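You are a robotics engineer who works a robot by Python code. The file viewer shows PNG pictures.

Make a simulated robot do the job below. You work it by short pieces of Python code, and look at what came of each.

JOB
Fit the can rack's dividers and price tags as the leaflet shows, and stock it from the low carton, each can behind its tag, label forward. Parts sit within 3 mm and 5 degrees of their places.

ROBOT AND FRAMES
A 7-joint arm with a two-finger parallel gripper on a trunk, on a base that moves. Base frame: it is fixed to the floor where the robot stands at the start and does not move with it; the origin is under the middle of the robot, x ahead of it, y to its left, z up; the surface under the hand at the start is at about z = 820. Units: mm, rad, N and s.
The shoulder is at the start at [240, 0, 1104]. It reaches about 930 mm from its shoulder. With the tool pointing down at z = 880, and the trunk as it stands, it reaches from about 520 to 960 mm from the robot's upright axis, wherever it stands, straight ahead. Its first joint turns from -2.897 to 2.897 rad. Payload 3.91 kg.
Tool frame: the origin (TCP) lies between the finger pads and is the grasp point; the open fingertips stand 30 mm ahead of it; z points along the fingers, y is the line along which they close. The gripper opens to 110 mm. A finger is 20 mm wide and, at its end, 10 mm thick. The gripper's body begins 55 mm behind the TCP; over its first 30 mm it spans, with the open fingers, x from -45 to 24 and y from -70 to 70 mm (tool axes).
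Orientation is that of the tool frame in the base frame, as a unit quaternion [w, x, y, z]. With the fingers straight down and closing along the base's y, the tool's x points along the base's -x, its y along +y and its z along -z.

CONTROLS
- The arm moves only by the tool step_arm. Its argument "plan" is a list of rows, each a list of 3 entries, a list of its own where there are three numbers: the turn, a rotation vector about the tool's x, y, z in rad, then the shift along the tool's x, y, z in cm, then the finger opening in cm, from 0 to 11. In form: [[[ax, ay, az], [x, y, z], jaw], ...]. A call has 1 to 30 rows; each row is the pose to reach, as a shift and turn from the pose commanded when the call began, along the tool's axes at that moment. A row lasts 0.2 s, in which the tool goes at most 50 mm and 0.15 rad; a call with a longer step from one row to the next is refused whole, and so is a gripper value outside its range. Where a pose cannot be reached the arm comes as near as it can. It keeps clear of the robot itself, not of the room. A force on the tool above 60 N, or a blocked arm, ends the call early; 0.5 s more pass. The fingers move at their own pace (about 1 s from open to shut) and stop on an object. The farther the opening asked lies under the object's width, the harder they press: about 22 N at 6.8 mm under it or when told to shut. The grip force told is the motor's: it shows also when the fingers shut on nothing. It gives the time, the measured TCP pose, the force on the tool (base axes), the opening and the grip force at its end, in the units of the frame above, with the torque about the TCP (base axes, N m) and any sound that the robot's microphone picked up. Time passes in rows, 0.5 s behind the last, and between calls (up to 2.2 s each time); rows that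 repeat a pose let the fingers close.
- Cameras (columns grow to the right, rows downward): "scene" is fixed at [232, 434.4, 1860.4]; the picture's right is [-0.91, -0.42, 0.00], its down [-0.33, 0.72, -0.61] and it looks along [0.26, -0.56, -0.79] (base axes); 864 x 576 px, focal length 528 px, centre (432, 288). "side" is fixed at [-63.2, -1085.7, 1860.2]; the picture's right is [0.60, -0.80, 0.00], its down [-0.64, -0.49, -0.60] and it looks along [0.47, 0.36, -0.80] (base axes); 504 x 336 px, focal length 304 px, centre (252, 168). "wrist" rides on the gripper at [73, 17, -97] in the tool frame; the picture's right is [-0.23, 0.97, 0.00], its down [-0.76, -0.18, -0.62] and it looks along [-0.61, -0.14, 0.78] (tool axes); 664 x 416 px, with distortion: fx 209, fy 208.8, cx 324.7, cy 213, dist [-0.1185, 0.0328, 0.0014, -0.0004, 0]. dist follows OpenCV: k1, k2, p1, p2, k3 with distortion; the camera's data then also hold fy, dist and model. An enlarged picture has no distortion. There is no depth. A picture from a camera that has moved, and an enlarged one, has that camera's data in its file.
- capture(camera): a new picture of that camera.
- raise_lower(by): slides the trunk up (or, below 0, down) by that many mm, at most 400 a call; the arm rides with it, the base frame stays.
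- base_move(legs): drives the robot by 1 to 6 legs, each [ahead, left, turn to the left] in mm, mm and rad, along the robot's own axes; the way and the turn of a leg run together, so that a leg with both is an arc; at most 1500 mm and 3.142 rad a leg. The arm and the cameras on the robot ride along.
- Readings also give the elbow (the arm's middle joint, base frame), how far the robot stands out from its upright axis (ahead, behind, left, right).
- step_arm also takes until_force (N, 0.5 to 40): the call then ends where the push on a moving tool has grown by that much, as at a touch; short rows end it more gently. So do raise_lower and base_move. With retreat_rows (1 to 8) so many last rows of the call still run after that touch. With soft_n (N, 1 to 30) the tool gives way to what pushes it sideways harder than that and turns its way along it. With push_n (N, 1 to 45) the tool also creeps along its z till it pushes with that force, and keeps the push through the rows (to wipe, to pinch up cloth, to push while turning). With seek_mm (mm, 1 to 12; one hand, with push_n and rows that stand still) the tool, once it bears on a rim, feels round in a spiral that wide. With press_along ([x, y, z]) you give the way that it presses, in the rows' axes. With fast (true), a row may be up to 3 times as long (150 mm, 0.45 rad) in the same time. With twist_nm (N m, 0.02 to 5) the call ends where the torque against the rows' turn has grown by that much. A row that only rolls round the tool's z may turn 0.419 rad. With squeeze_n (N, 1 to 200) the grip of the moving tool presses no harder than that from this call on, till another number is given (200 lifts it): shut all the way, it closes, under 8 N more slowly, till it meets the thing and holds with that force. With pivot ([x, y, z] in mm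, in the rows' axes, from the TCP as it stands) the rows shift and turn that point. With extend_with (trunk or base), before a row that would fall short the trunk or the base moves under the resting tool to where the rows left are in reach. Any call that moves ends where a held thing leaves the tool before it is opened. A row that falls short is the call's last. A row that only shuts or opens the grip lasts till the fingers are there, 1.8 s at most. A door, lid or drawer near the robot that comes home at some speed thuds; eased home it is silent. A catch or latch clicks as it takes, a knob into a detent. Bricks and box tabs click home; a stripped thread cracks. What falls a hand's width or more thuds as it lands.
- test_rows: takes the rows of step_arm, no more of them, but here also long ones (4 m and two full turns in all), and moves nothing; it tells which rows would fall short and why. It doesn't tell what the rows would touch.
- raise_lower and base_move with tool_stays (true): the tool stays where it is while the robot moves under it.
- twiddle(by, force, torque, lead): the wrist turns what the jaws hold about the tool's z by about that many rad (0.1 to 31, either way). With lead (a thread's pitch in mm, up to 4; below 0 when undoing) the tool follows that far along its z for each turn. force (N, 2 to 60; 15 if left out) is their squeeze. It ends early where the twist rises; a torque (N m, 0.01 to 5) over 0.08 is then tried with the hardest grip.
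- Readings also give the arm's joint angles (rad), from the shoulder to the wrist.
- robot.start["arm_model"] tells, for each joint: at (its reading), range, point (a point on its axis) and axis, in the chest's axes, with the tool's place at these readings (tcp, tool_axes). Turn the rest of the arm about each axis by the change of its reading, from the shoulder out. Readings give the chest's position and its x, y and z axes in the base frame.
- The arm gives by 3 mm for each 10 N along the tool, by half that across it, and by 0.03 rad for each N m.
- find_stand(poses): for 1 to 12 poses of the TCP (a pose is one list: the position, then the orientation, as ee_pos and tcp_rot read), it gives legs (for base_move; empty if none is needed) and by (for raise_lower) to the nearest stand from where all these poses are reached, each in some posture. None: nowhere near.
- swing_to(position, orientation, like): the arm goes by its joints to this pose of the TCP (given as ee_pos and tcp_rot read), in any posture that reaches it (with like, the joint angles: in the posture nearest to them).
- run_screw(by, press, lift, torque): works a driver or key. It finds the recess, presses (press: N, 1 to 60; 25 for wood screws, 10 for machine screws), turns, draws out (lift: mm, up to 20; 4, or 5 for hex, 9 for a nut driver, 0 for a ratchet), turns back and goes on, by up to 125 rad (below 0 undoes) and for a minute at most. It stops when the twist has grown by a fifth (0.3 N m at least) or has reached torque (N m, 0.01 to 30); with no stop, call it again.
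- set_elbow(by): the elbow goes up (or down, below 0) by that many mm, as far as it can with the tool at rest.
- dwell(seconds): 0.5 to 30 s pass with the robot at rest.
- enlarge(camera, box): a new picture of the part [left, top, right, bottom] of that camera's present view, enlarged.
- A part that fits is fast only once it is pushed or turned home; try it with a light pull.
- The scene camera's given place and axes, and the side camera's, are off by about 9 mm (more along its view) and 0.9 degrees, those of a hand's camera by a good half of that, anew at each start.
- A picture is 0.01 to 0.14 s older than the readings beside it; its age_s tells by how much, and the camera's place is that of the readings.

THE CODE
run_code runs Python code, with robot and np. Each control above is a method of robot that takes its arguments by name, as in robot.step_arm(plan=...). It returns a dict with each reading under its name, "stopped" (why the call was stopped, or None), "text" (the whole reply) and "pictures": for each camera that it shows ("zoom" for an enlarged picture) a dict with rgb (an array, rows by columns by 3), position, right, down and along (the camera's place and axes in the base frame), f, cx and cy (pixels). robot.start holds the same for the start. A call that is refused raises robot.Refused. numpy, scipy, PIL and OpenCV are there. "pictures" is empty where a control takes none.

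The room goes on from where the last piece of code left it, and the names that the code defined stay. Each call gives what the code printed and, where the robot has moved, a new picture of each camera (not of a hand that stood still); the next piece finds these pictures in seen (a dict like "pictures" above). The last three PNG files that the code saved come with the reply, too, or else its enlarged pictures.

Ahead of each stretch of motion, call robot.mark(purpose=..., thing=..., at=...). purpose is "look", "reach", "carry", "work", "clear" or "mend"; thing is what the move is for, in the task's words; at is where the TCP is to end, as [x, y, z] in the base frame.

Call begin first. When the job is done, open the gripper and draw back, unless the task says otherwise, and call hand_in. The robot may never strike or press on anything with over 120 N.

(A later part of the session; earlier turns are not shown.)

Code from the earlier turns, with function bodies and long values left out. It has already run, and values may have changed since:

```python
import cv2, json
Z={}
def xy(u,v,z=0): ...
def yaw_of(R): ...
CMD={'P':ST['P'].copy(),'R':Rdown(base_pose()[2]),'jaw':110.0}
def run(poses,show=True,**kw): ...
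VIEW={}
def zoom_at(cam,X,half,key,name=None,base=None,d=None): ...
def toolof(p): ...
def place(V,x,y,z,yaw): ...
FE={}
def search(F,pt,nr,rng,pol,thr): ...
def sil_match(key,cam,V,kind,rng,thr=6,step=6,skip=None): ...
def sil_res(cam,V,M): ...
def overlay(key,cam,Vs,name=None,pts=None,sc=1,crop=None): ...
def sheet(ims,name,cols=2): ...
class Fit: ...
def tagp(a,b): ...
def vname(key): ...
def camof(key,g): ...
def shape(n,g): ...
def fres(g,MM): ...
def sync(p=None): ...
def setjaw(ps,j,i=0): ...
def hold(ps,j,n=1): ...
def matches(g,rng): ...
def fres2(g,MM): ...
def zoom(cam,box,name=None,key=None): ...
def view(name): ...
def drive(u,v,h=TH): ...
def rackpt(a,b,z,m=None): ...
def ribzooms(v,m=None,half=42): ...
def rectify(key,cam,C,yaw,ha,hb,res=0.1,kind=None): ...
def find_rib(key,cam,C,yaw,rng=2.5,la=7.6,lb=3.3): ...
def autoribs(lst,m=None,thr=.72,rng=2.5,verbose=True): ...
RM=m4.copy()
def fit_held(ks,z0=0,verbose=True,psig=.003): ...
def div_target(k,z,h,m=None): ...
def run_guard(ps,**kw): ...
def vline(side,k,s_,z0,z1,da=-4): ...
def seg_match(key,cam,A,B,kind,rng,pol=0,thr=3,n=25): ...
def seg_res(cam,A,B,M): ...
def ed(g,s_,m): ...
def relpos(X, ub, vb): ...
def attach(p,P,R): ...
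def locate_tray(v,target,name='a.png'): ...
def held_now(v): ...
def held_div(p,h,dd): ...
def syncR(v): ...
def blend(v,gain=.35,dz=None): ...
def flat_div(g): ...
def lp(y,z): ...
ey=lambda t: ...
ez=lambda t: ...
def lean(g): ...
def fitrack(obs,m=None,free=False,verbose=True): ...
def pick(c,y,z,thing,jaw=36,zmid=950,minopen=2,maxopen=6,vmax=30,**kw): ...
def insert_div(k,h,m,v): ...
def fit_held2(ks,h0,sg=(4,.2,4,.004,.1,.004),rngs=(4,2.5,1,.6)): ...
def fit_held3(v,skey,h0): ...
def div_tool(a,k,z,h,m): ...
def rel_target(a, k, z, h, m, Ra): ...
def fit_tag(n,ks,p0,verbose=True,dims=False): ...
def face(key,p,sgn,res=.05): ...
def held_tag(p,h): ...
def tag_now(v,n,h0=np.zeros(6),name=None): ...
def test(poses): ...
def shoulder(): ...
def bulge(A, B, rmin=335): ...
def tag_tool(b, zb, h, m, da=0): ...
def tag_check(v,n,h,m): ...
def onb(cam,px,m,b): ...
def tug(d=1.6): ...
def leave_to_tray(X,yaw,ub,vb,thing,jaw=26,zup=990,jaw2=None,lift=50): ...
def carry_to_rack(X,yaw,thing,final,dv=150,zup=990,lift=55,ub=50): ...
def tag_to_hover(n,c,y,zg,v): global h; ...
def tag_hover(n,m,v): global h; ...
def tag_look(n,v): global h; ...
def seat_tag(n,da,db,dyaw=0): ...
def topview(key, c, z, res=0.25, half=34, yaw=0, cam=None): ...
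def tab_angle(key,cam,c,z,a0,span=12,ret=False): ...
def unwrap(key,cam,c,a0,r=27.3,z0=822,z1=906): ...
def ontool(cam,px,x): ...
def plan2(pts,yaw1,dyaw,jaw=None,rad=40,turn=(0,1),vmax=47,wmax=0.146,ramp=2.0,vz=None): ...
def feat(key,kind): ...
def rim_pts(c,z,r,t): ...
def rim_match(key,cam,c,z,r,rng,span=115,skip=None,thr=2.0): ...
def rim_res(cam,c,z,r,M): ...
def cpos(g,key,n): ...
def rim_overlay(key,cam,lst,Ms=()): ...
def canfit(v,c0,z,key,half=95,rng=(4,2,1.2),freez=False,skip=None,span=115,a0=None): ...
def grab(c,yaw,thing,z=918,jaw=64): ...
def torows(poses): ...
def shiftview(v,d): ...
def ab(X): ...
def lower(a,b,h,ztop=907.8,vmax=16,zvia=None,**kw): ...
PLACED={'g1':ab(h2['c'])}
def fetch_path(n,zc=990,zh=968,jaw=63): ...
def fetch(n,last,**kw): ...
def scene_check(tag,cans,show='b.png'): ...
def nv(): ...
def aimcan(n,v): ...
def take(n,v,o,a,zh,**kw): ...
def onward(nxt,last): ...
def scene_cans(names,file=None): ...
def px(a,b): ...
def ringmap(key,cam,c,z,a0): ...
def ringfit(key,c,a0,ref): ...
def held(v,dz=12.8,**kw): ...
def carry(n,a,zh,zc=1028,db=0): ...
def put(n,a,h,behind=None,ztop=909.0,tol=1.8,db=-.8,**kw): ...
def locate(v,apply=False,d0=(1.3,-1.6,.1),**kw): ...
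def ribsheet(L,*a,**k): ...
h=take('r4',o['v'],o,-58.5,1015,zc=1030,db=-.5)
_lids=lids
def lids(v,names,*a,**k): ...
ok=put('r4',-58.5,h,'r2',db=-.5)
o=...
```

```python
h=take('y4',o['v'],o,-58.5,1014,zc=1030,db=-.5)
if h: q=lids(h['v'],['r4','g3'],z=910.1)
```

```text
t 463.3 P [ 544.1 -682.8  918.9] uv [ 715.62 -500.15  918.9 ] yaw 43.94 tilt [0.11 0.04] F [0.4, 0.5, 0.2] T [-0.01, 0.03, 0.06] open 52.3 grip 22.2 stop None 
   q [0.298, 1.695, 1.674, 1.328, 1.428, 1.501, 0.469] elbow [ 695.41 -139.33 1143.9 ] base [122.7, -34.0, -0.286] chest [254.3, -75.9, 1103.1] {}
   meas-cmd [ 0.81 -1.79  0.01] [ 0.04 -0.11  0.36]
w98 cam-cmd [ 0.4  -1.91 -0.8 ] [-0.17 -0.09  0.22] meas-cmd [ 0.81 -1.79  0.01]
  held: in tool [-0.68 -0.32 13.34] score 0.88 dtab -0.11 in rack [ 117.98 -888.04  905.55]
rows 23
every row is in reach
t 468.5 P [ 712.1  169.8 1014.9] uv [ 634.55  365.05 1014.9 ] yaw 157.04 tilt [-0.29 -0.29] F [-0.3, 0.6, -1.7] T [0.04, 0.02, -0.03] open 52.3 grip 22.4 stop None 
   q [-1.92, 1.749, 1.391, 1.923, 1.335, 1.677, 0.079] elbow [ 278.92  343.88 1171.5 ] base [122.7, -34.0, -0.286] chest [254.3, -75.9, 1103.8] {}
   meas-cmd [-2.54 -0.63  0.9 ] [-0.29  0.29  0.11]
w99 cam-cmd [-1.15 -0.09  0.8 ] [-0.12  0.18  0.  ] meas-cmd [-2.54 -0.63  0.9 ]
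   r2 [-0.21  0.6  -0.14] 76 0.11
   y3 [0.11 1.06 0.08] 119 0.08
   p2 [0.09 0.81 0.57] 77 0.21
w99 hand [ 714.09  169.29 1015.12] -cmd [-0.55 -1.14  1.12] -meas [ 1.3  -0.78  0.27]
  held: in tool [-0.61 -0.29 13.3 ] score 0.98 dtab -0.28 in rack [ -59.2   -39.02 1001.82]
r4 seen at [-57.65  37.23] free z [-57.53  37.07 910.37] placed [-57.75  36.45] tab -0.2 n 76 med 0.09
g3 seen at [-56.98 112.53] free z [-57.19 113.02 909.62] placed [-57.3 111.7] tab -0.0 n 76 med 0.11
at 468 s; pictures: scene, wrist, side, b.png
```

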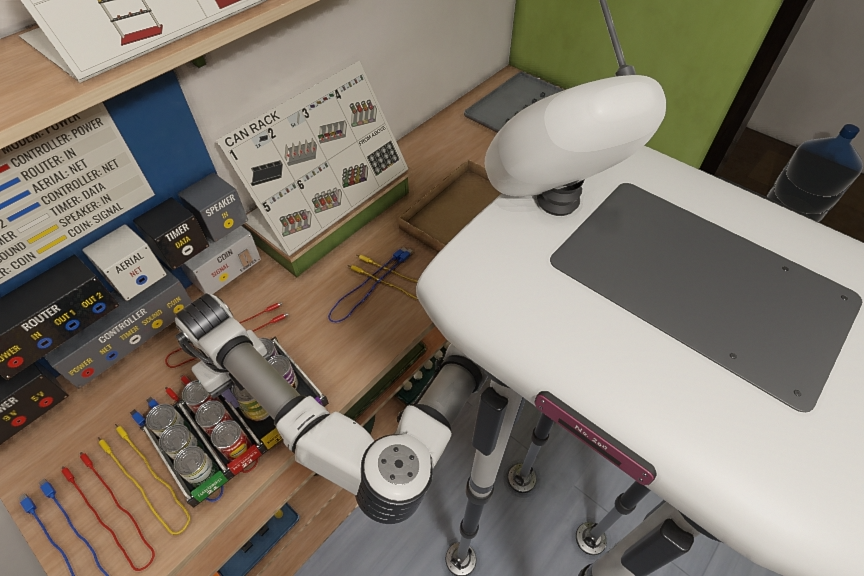

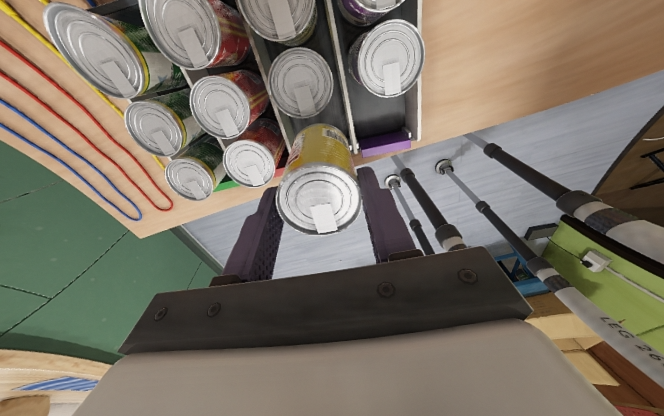

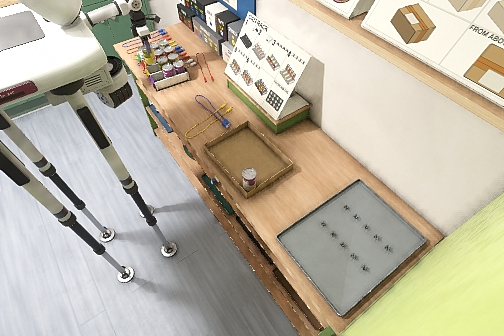

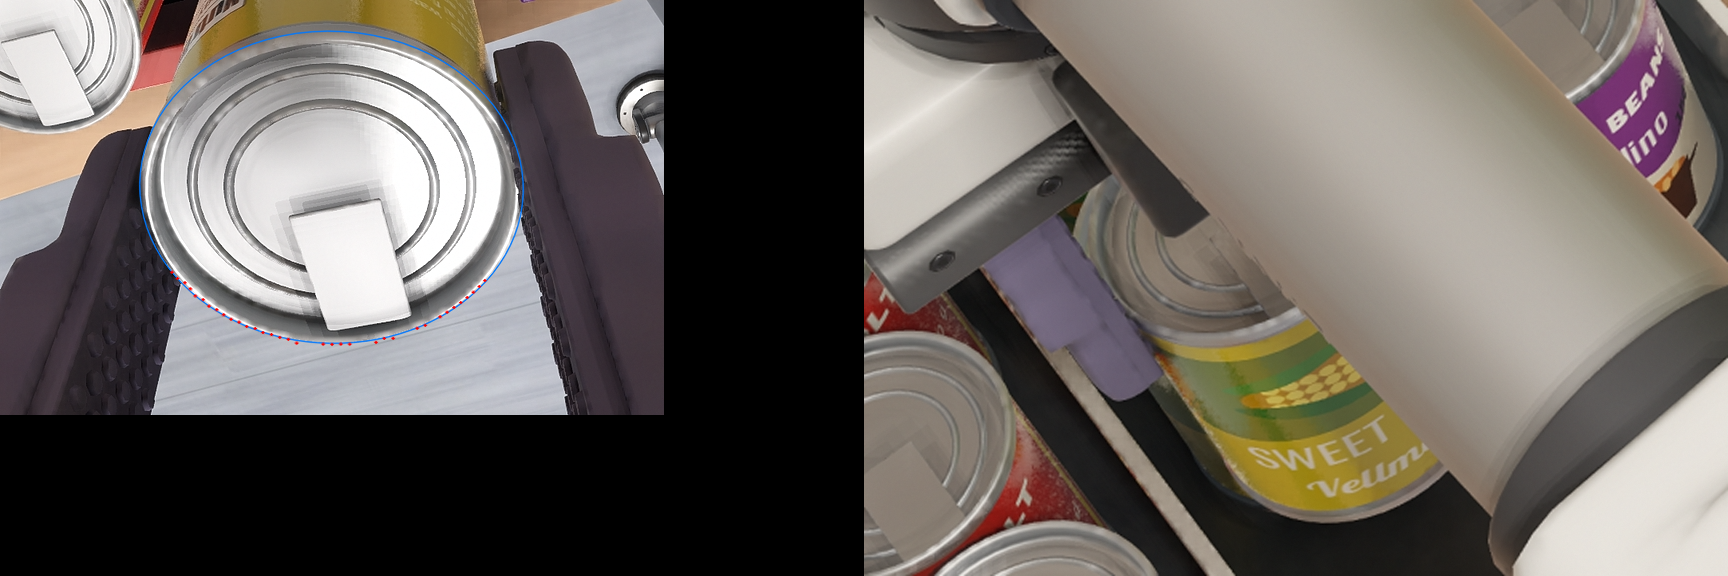

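```python
blend(h['v'],gain=.4,dz=0)
ok=put('y4',-58.5,h,'y3',db=0); print(ok)
if ok: o=onward('p4','y4'); scene_cans(['y3','r4','y4'])
```

```text
t 470.5 P [713.9 170.8 923.2] uv [635.99 366.52 923.2 ] yaw 157.63 tilt [ 0.11 -0.02] F [-0.4, 0.1, 2.9] T [0.03, 0.08, 0.03] open 52.3 grip 21.5 stop None 
   q [-1.922, 1.642, 1.557, 1.969, 1.499, 1.555, 0.056] elbow [ 276.15  347.96 1131.7 ] base [122.7, -34.0, -0.286] chest [254.4, -77.0, 1104.5] {}
   meas-cmd [-1.39  0.41  0.9 ] [-0.02 -0.11  0.41]
w100 cam-cmd [-1.17  1.31  1.52] [ 0.07 -0.04  0.17] meas-cmd [-1.39  0.41  0.9 ]
y3 seen at [ -0.85 -37.28] free z [ -0.85 -37.22 909.74] placed [ -0.16 -36.44] tab -0.2 n 121 med 0.35
by the can behind [0.69 0.84]
  held: in tool [-0.59 -0.3  13.25] score 0.98 dtab -0.23 in rack [-57.8  -36.59 909.79]
error [0.7  0.91] tab 0.21 Fz 2.9
True
rows 27
every row is in reach
opened 63.3 [0.6, 0.6, -0.6]
t 478.2 P [ 471.  -664.2  964.6] uv [ 640.25 -503.08  964.6 ] yaw -43.79 tilt [0.23 0.28] F [-0.2, -0.1, -0.5] T [-0.02, -0.01, 0.01] open 63.3 grip 0.0 stop None 
   q [0.321, 1.705, 1.546, 1.487, 1.438, 1.613, 1.803] elbow [ 692.59 -148.82 1151.8 ] base [122.8, -33.9, -0.286] chest [255.4, -74.9, 1103.8] {}
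   meas-cmd [ 1.01 -0.38 -3.4 ] [ 0.28 -0.23  0.09]
w101 cam-cmd [ 1.07  0.23 -2.26] [ 0.26 -0.18  0.02] meas-cmd [ 1.01 -0.38 -3.4 ]
w101_t c [ 469.22 -663.61  908.79] n 77 rms 0.24 med 0.11 ('tab -43.93', array([-7. ,  6.9]))
w101_t c [ 469.48 -664.05  908.03] n 77 rms 0.43 med 0.17 ('tab -43.95', array([-7.,  7.]))
aim ok True
y3 scene [  0.51 -36.63] wrist [ -0.16 -36.44] tab 0.1 n 76 med 0.15
r4 scene [-56.9   36.77] wrist [-57.75  36.45] tab 0.0 n 77 med 0.19
y4 scene [-56.79 -37.05] wrist [-57.8  -36.59] tab 0.5 n 77 med 0.16
at 478 s; pictures: scene, wrist, side, b.png
```

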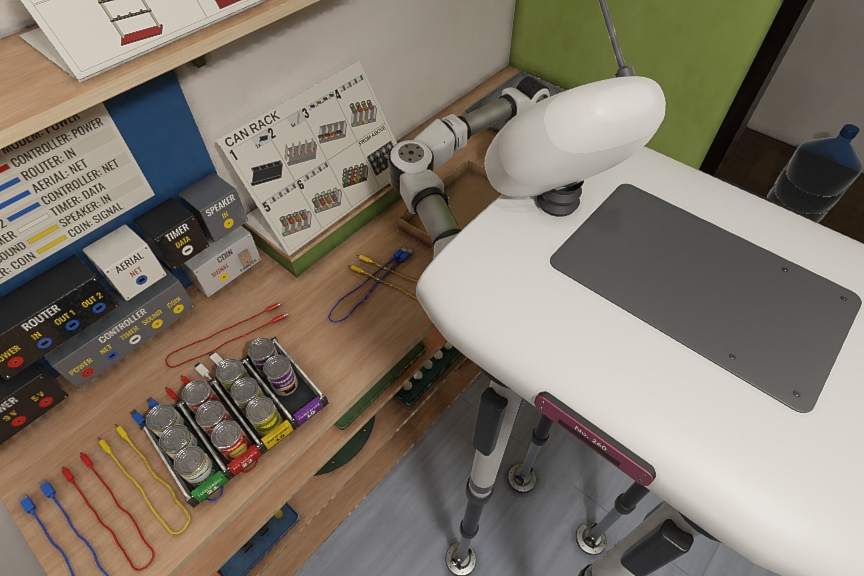

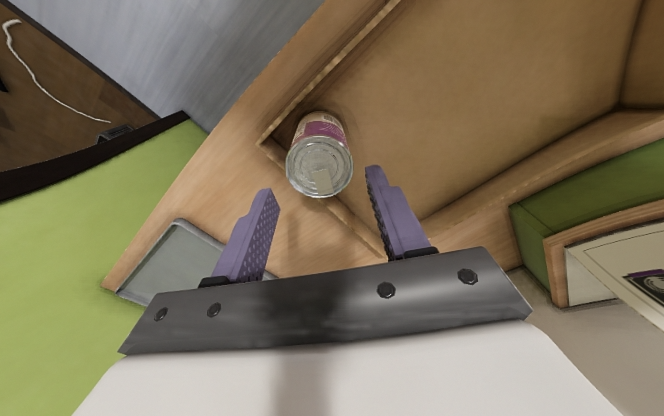

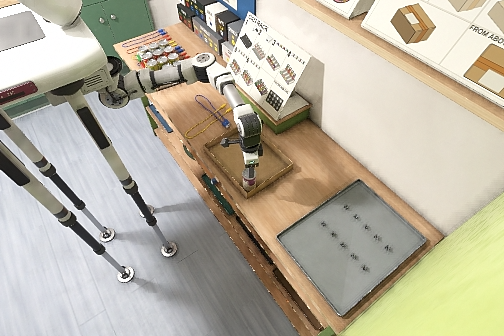

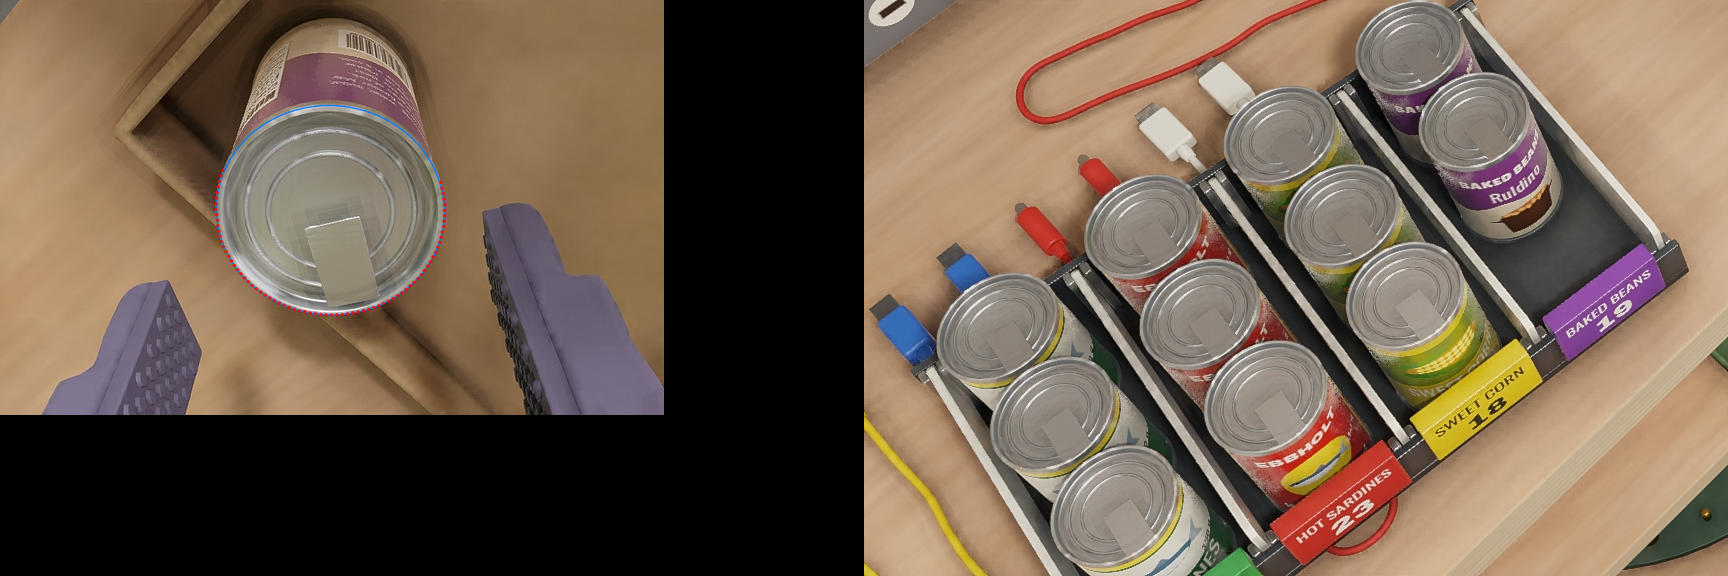

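```python
o['c']=np.array([469.3,-663.75,908.5])
h=take('p4',o['v'],o,-58.5,1017,zc=1032,db=-.5)
if h: q=lids(h['v'],['y4','r4'],z=910.1)
```

```text
t 480.2 P [ 471.6 -663.6  918.3] uv [ 640.65 -502.33  918.3 ] yaw -43.79 tilt [-0.17  0.19] F [-0.4, -0.1, -0.7] T [-0.01, -0.01, 0.02] open 52.4 grip 21.8 stop None 
   q [0.314, 1.646, 1.599, 1.506, 1.491, 1.546, 1.796] elbow [ 693.81 -144.5  1127.5 ] base [122.8, -34.0, -0.286] chest [255.4, -75.0, 1103.8] {}
   meas-cmd [ 2.3   0.15 -3.  ] [0.19 0.17 0.16]
w102 cam-cmd [ 1.87 -0.61 -2.45] [0.03 0.3  0.12] meas-cmd [ 2.3   0.15 -3.  ]
  held: in tool [ 0.96 -0.31 12.49] score 0.88 dtab -0.26 in rack [  41.48 -901.58  908.82]
rows 27
every row is in reach
t 486.1 P [ 685.9  100.8 1013.4] uv [ 629.03  291.46 1013.4 ] yaw 156.93 tilt [-0.22  0.05] F [0.1, -0.6, -2.5] T [-0.01, -0.03, -0.04] open 52.4 grip 21.8 stop None 
   q [-1.934, 1.749, 1.339, 2.135, 1.295, 1.672, -0.122] elbow [ 279.34  340.35 1175.5 ] base [122.7, -34.0, -0.286] chest [254.5, -75.2, 1102.5] {}
   meas-cmd [ 0.64 -0.62 -3.6 ] [ 0.05  0.22 -0.01]
w103 cam-cmd [-1.29  0.64 -4.14] [0.09 0.18 0.03] meas-cmd [ 0.64 -0.62 -3.6 ]
   y3 [-1.17  1.31  0.48] 76 0.15
   p2 [-1.24  1.22  0.68] 121 0.06
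w103 hand [ 685.03  101.09 1013.81] -cmd [-0.23 -0.33 -3.19] -meas [ 0.09 -0.34  0.68]
  held: in tool [ 1.06 -0.26 12.34] score 0.97 dtab -0.38 in rack [ -57.57 -113.13 1001.46]
y4 seen at [-57.64 -36.84] free z [-57.61 -36.89 910.18] placed [-57.8  -36.59] tab 0.3 n 75 med 0.10
r4 seen at [-57.76  37.52] free z [-57.77  37.54 910.08] placed [-57.75  36.45] tab 0.2 n 76 med 0.08
at 486 s; pictures: scene, wrist, side, b.png
```

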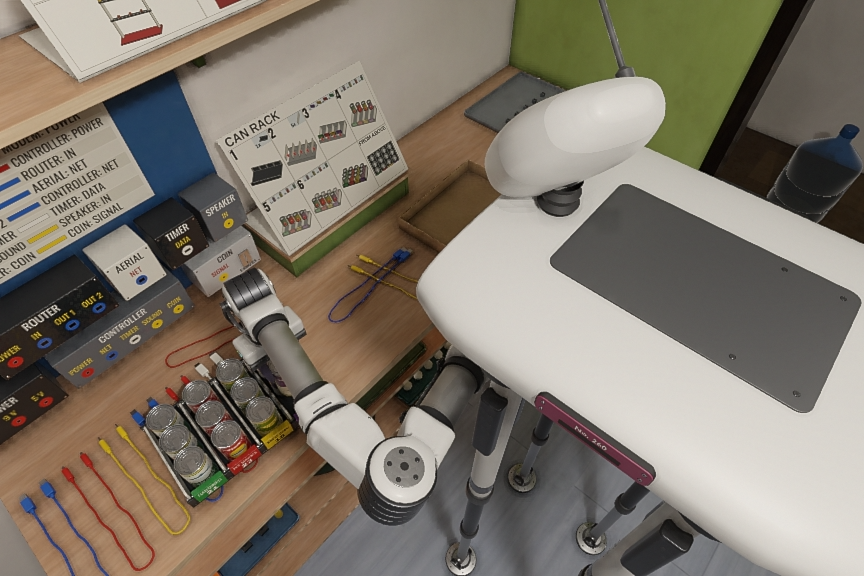

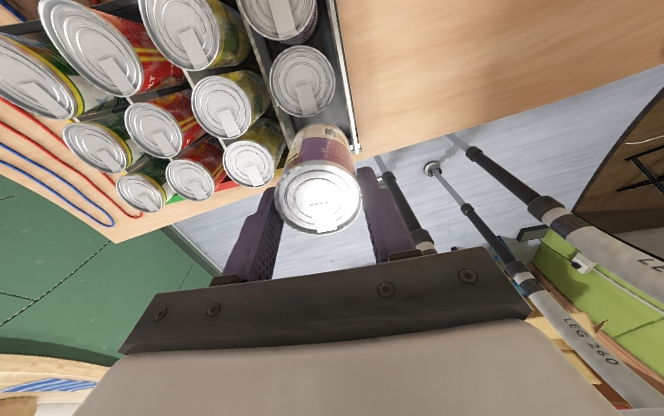

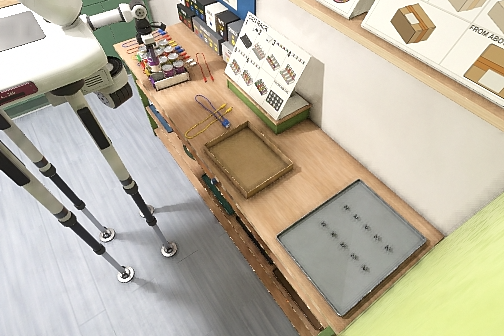

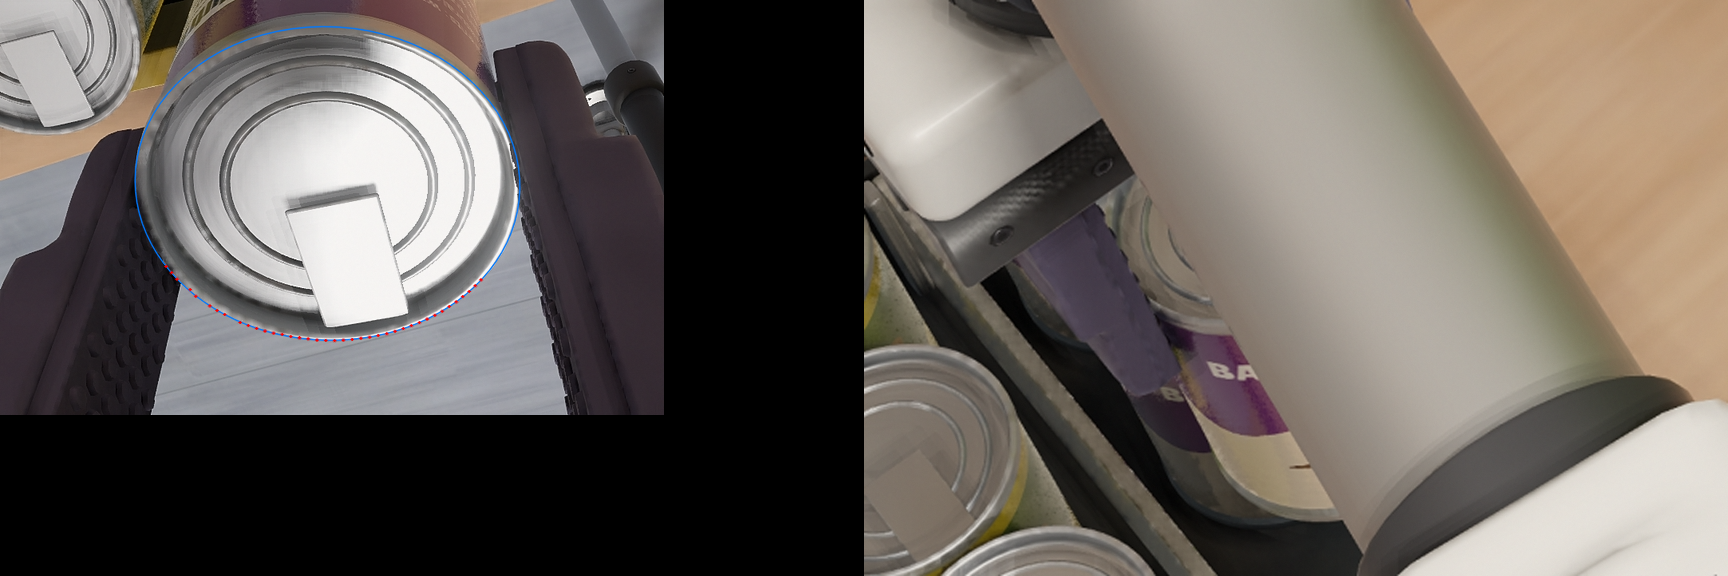

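```python
blend(h['v'],gain=.3,dz=0)
ok=put('p4',-58.6,h,'p2',db=-.3); print(ok)
if ok:
    tgt=xy(680,60,1030); A=np.array([*CMD['P'][:2],1010.])
    ps=plan2([A,tgt],yaw_of(CMD['R']),0.,jaw=63,rad=45,vmax=42)
    ps=setjaw(ps,90,3)
    print([(np.round(p[0]),p[2]) for p in ps])
    if test(ps):
        robot.mark(purpose='clear',thing='purple can',at=list(map(float,tgt)))
        r=run(hold([],63,1),show=False); print('opened',r['opening'],r['force'])
        if not r['stopped'] and r['opening']>60:
            r=run(ps); v=nv(); scene_cans(['g1','r1','y3b','p1','g2','r2','y3','p2','g3','r4','y4','p4'],'a.png')
            zoom_at('scene',rackpt(0,0,875),135,'c_fin','b.png'); zoom('side',[125,35,215,95],'c.png','s_fin')
```

```text
t 488.3 P [684.2 102.7 923.8] uv [626.86 292.79 923.8 ] yaw 157.52 tilt [ 0.09 -0.13] F [0.3, 0.1, 1.8] T [0.16, 0.02, 0.0] open 52.4 grip 22.4 stop None 
   q [-1.943, 1.642, 1.538, 2.189, 1.491, 1.553, -0.143] elbow [ 269.45  347.33 1127.9 ] base [122.7, -34.0, -0.286] chest [254.3, -75.2, 1102.6] {}
   meas-cmd [0.04 0.89 2.46] [-0.13 -0.09  0.2 ]
w104 cam-cmd [-1.03  1.27  1.27] [-0.03 -0.06  0.09] meas-cmd [0.04 0.89 2.46]
p2 seen at [  -0.18 -112.52] free z [  -0.18 -112.5   910.02] placed [   0.48 -112.36] tab 0.2 n 121 med 0.12
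by the can behind [0.66 0.15]
  held: in tool [ 0.99 -0.29 12.46] score 0.95 dtab -0.41 in rack [ -58.33 -112.35  910.16]
error [0.27 0.15] tab 0.06 Fz 1.8
True
[(array([684., 102., 931.]), 63), (array([684., 102., 960.]), 63), (array([684.,  93., 997.]), 63), (array([ 681.,   58., 1014.]), 90), (array([ 679.,   20., 1017.]), 90), (array([ 676.,  -19., 1020.]), 90), (array([ 674.,  -58., 1023.]), 90), (array([ 672.,  -97., 1027.]), 90), (array([ 670., -126., 1029.]), 90), (array([ 669., -136., 1030.]), 90)]
every row is in reach
opened 63.3 [-0.3, 0.6, -0.1]
t 491.9 P [ 669.9 -135.9 1031.3] uv [ 680.91   59.96 1031.3 ] yaw 157.51 tilt [ 0.11 -0.02] F [0.3, 0.1, -0.6] T [0.0, -0.02, -0.02] open 90.1 grip 0.0 stop None 
   q [-1.44, 1.868, 1.26, 2.335, 1.147, 1.576, -0.84] elbow [ 442.96  334.06 1220.  ] base [122.7, -34.0, -0.286] chest [254.5, -75.3, 1102.7] {}
   meas-cmd [ 0.86 -0.3   1.3 ] [-0.02 -0.11  0.2 ]
w105 cam-cmd [1.8  1.93 1.95] [ 0.06 -0.18  0.1 ] meas-cmd [ 0.86 -0.3   1.3 ]
g1 scene [ 59.49 112.2 ] wrist [ 59.3 112. ] tab -0.2 n 75 med 0.25
r1 scene [61.22 37.16] wrist [60.8 36.8] tab 0.3 n 77 med 0.32
y3b scene [ 60.3  -36.77] wrist [ 60.  -37.2] tab -0.2 n 77 med 0.18
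p1 scene [  60.96 -111.33] wrist [  60.4 -111.6] tab 0.0 n 73 med 0.10
g2 scene [  2.05 112.5 ] wrist [  1.43 112.56] tab -0.4 n 76 med 0.26
r2 scene [ 1.12 38.85] wrist [ 0.52 38.72] tab 0.4 n 76 med 0.16
y3 scene [  0.52 -36.63] wrist [ -0.16 -36.44] tab -0.1 n 77 med 0.12
p2 scene [   1.32 -112.26] wrist [   0.48 -112.36] tab -7.3 n 50 med 0.13
g3 scene [-56.35 111.53] wrist [-57.3 111.7] tab -0.3 n 77 med 0.18
r4 scene [-56.9   36.77] wrist [-57.75  36.45] tab 0.1 n 77 med 0.18
y4 scene [-56.77 -37.03] wrist [-57.8  -36.59] tab 0.5 n 63 med 0.14
p4 scene [ -58.39 -111.25] wrist [ -58.33 -112.35] tab 5.6 n 24 med 1.01
at 492 s; pictures: scene, wrist, side, a.png, b.png, c.png
```

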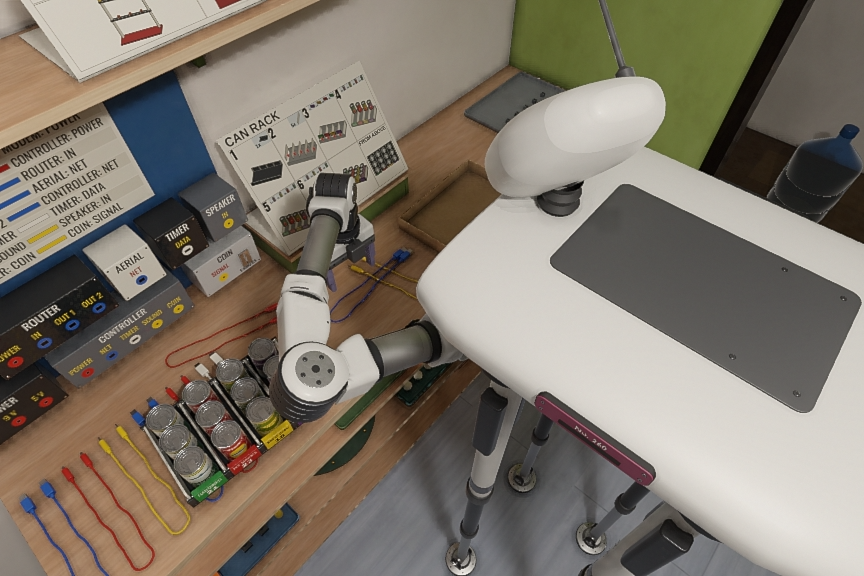

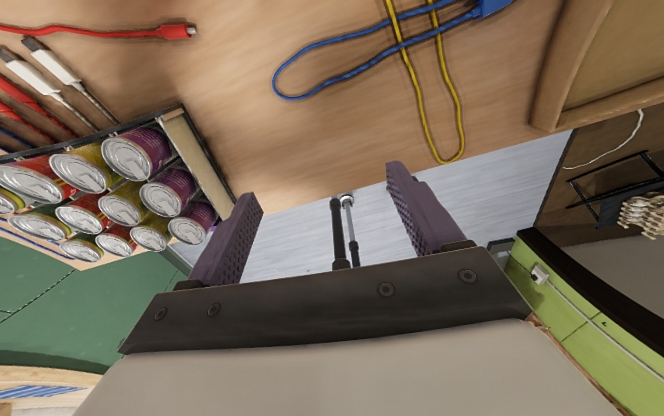

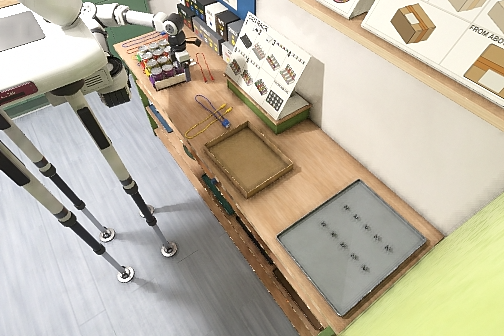

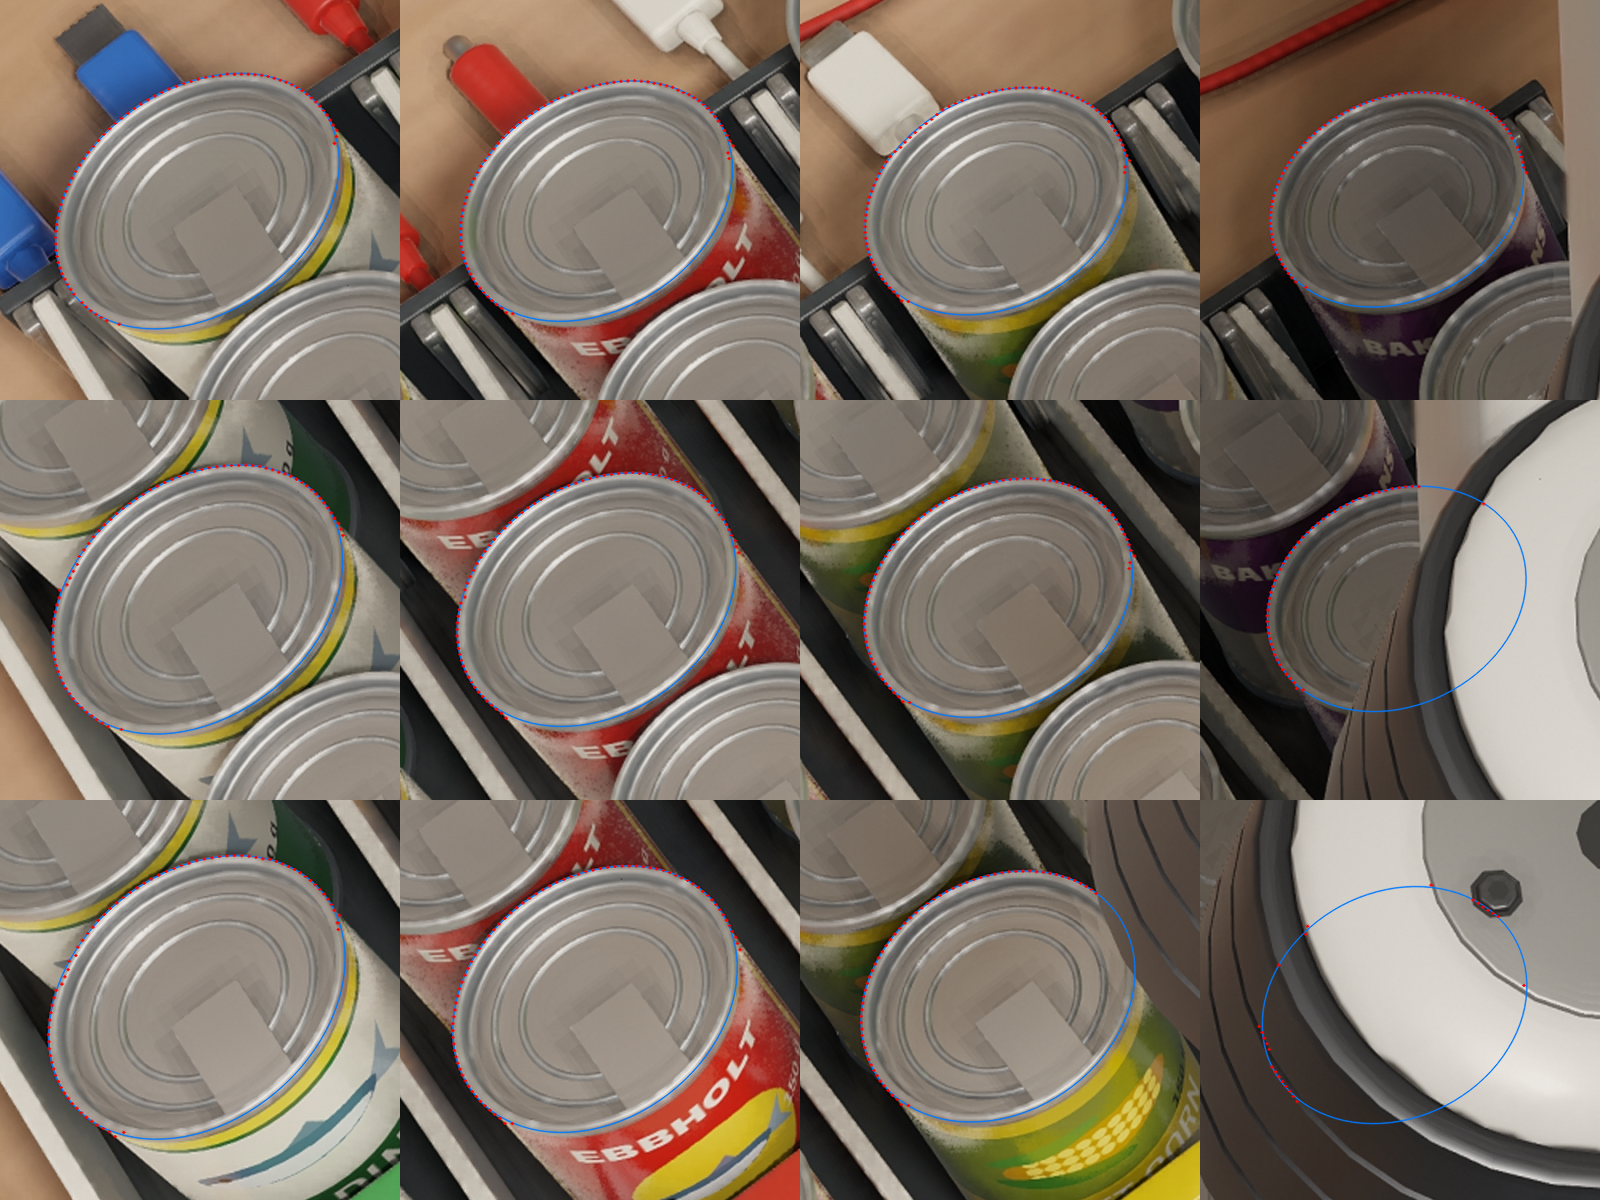

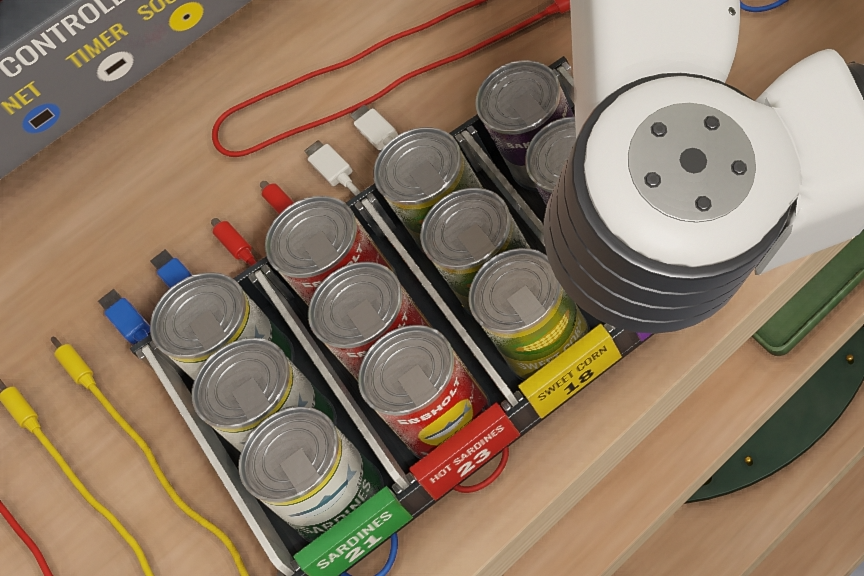

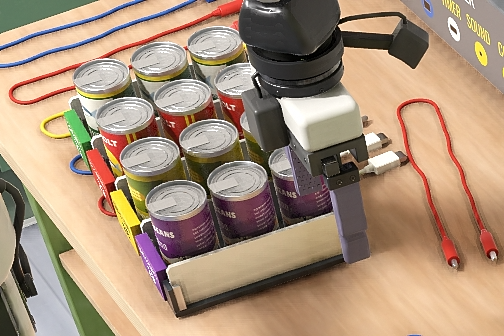

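```python
v='w105'; shiftview(v,(VIEW[v]['Pc']+VIEW[v]['P'])/2+[1,-1,.3]-VIEW[v]['cP'])
q=lids(v,['p1','p2','p4','y4'],'a.png',z=910.1,half=55,span=100)
c0=robot.start['pictures']['scene']['rgb']; c1=robot.capture(camera='scene')['pictures']['scene']['rgb']
s0=robot.start['pictures']['side']['rgb']; s1=robot.capture(camera='side')['pictures']['side']['rgb']
sheet([c0,c1],'b.png'); sheet([cv2.resize(s0,None,fx=1.7,fy=1.7),cv2.resize(s1,None,fx=1.7,fy=1.7)],'c.png')
```

```text
p1 seen at [  60.   -109.02] free z [  60.13 -110.17  910.96] placed [  60.4 -111.6] tab -0.4 n 67 med 0.14
p2 seen at [  -0.36 -109.67] free z [   0.18 -111.17  911.22] placed [   0.48 -112.36] tab -0.1 n 67 med 0.11
p4 seen at [ -59.65 -109.85] free z [-67.02 -94.72 898.  ] placed [ -58.33 -112.35] tab 0.2 n 55 med 0.38
y4 seen at [-59.12 -33.16] free z [-57.89 -35.85 911.69] placed [-57.8  -36.59] tab 0.8 n 67 med 0.08
at 492 s; pictures: a.png, b.png, c.png
```

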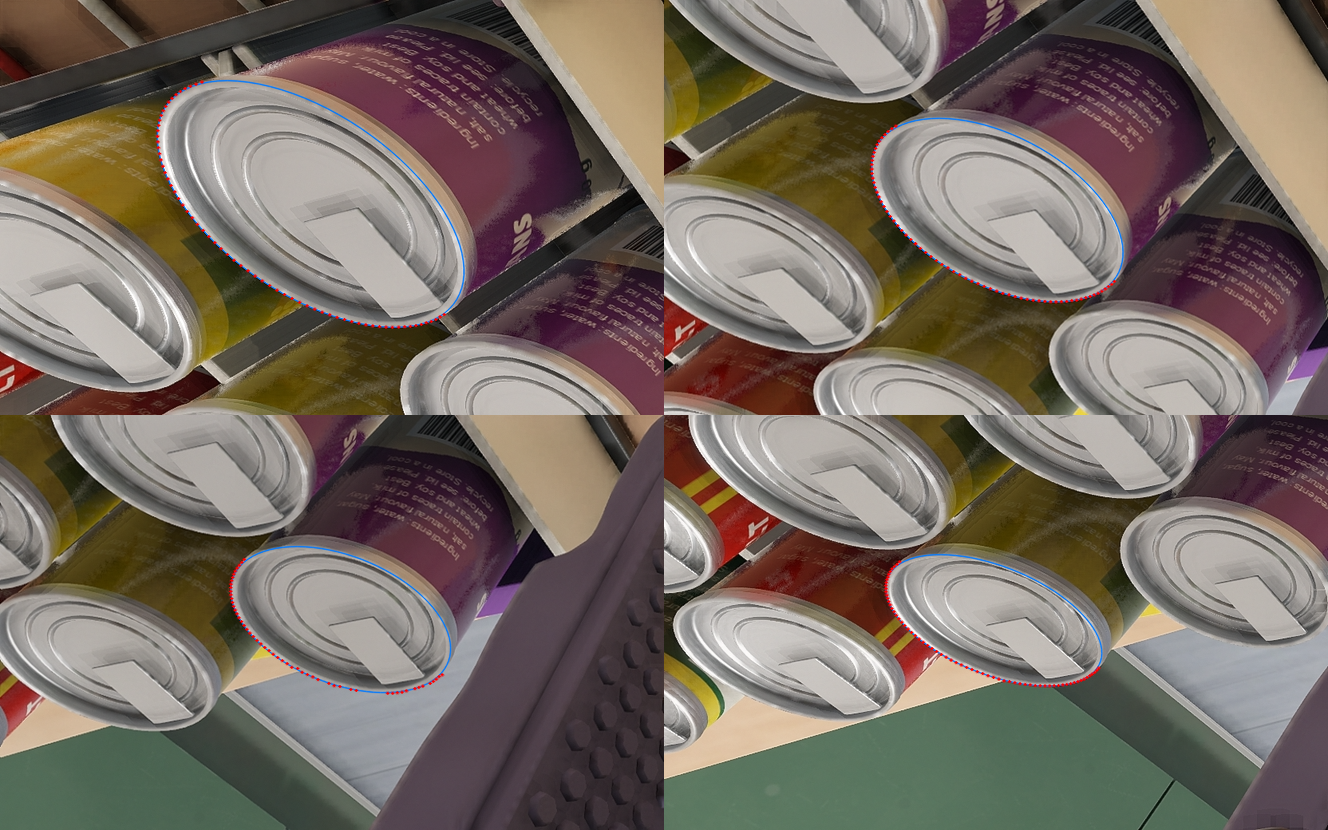

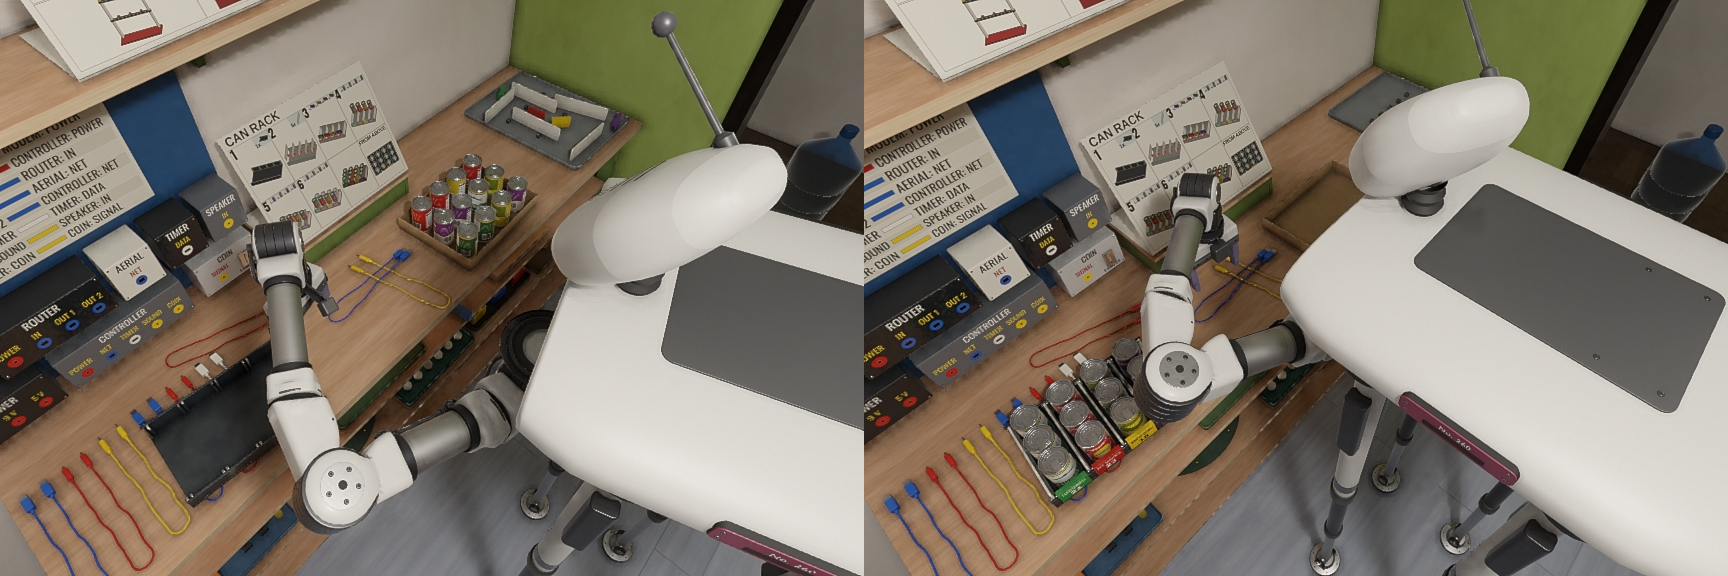

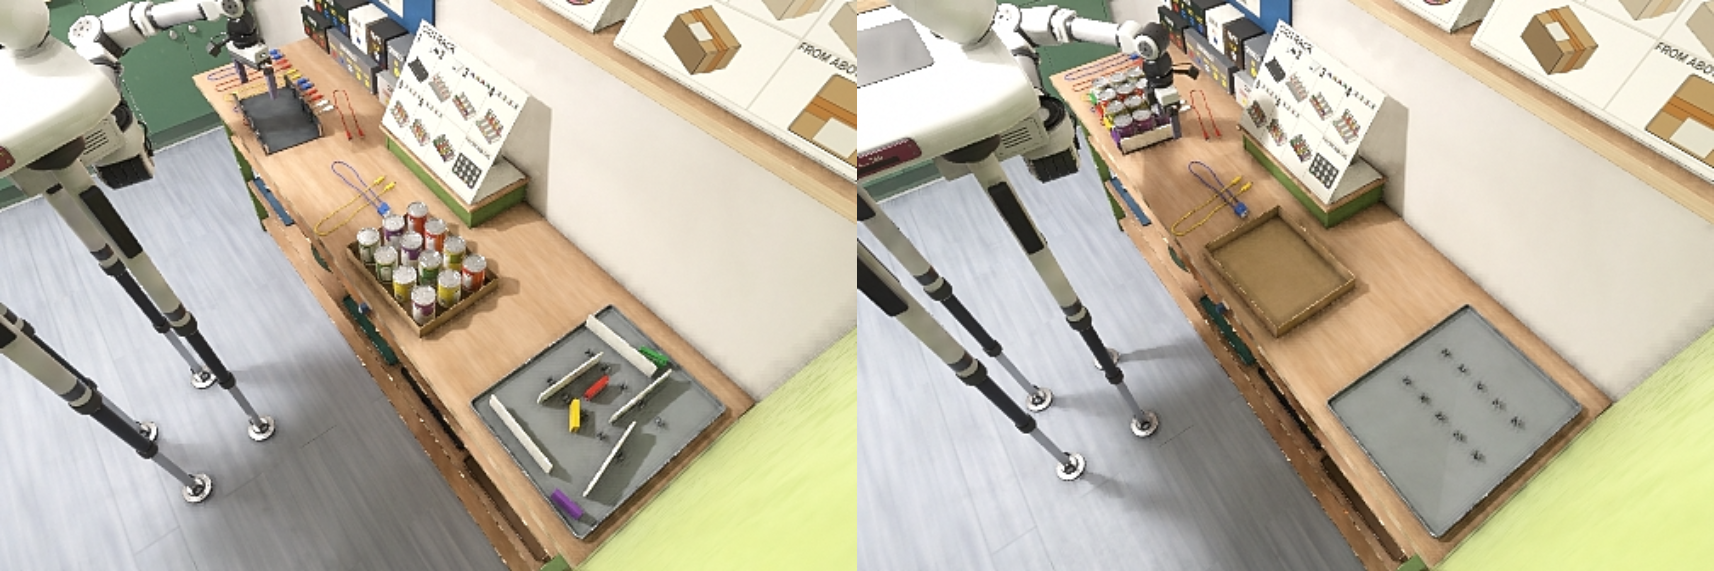

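Request:
hand_in()

```text
Handed in.
```

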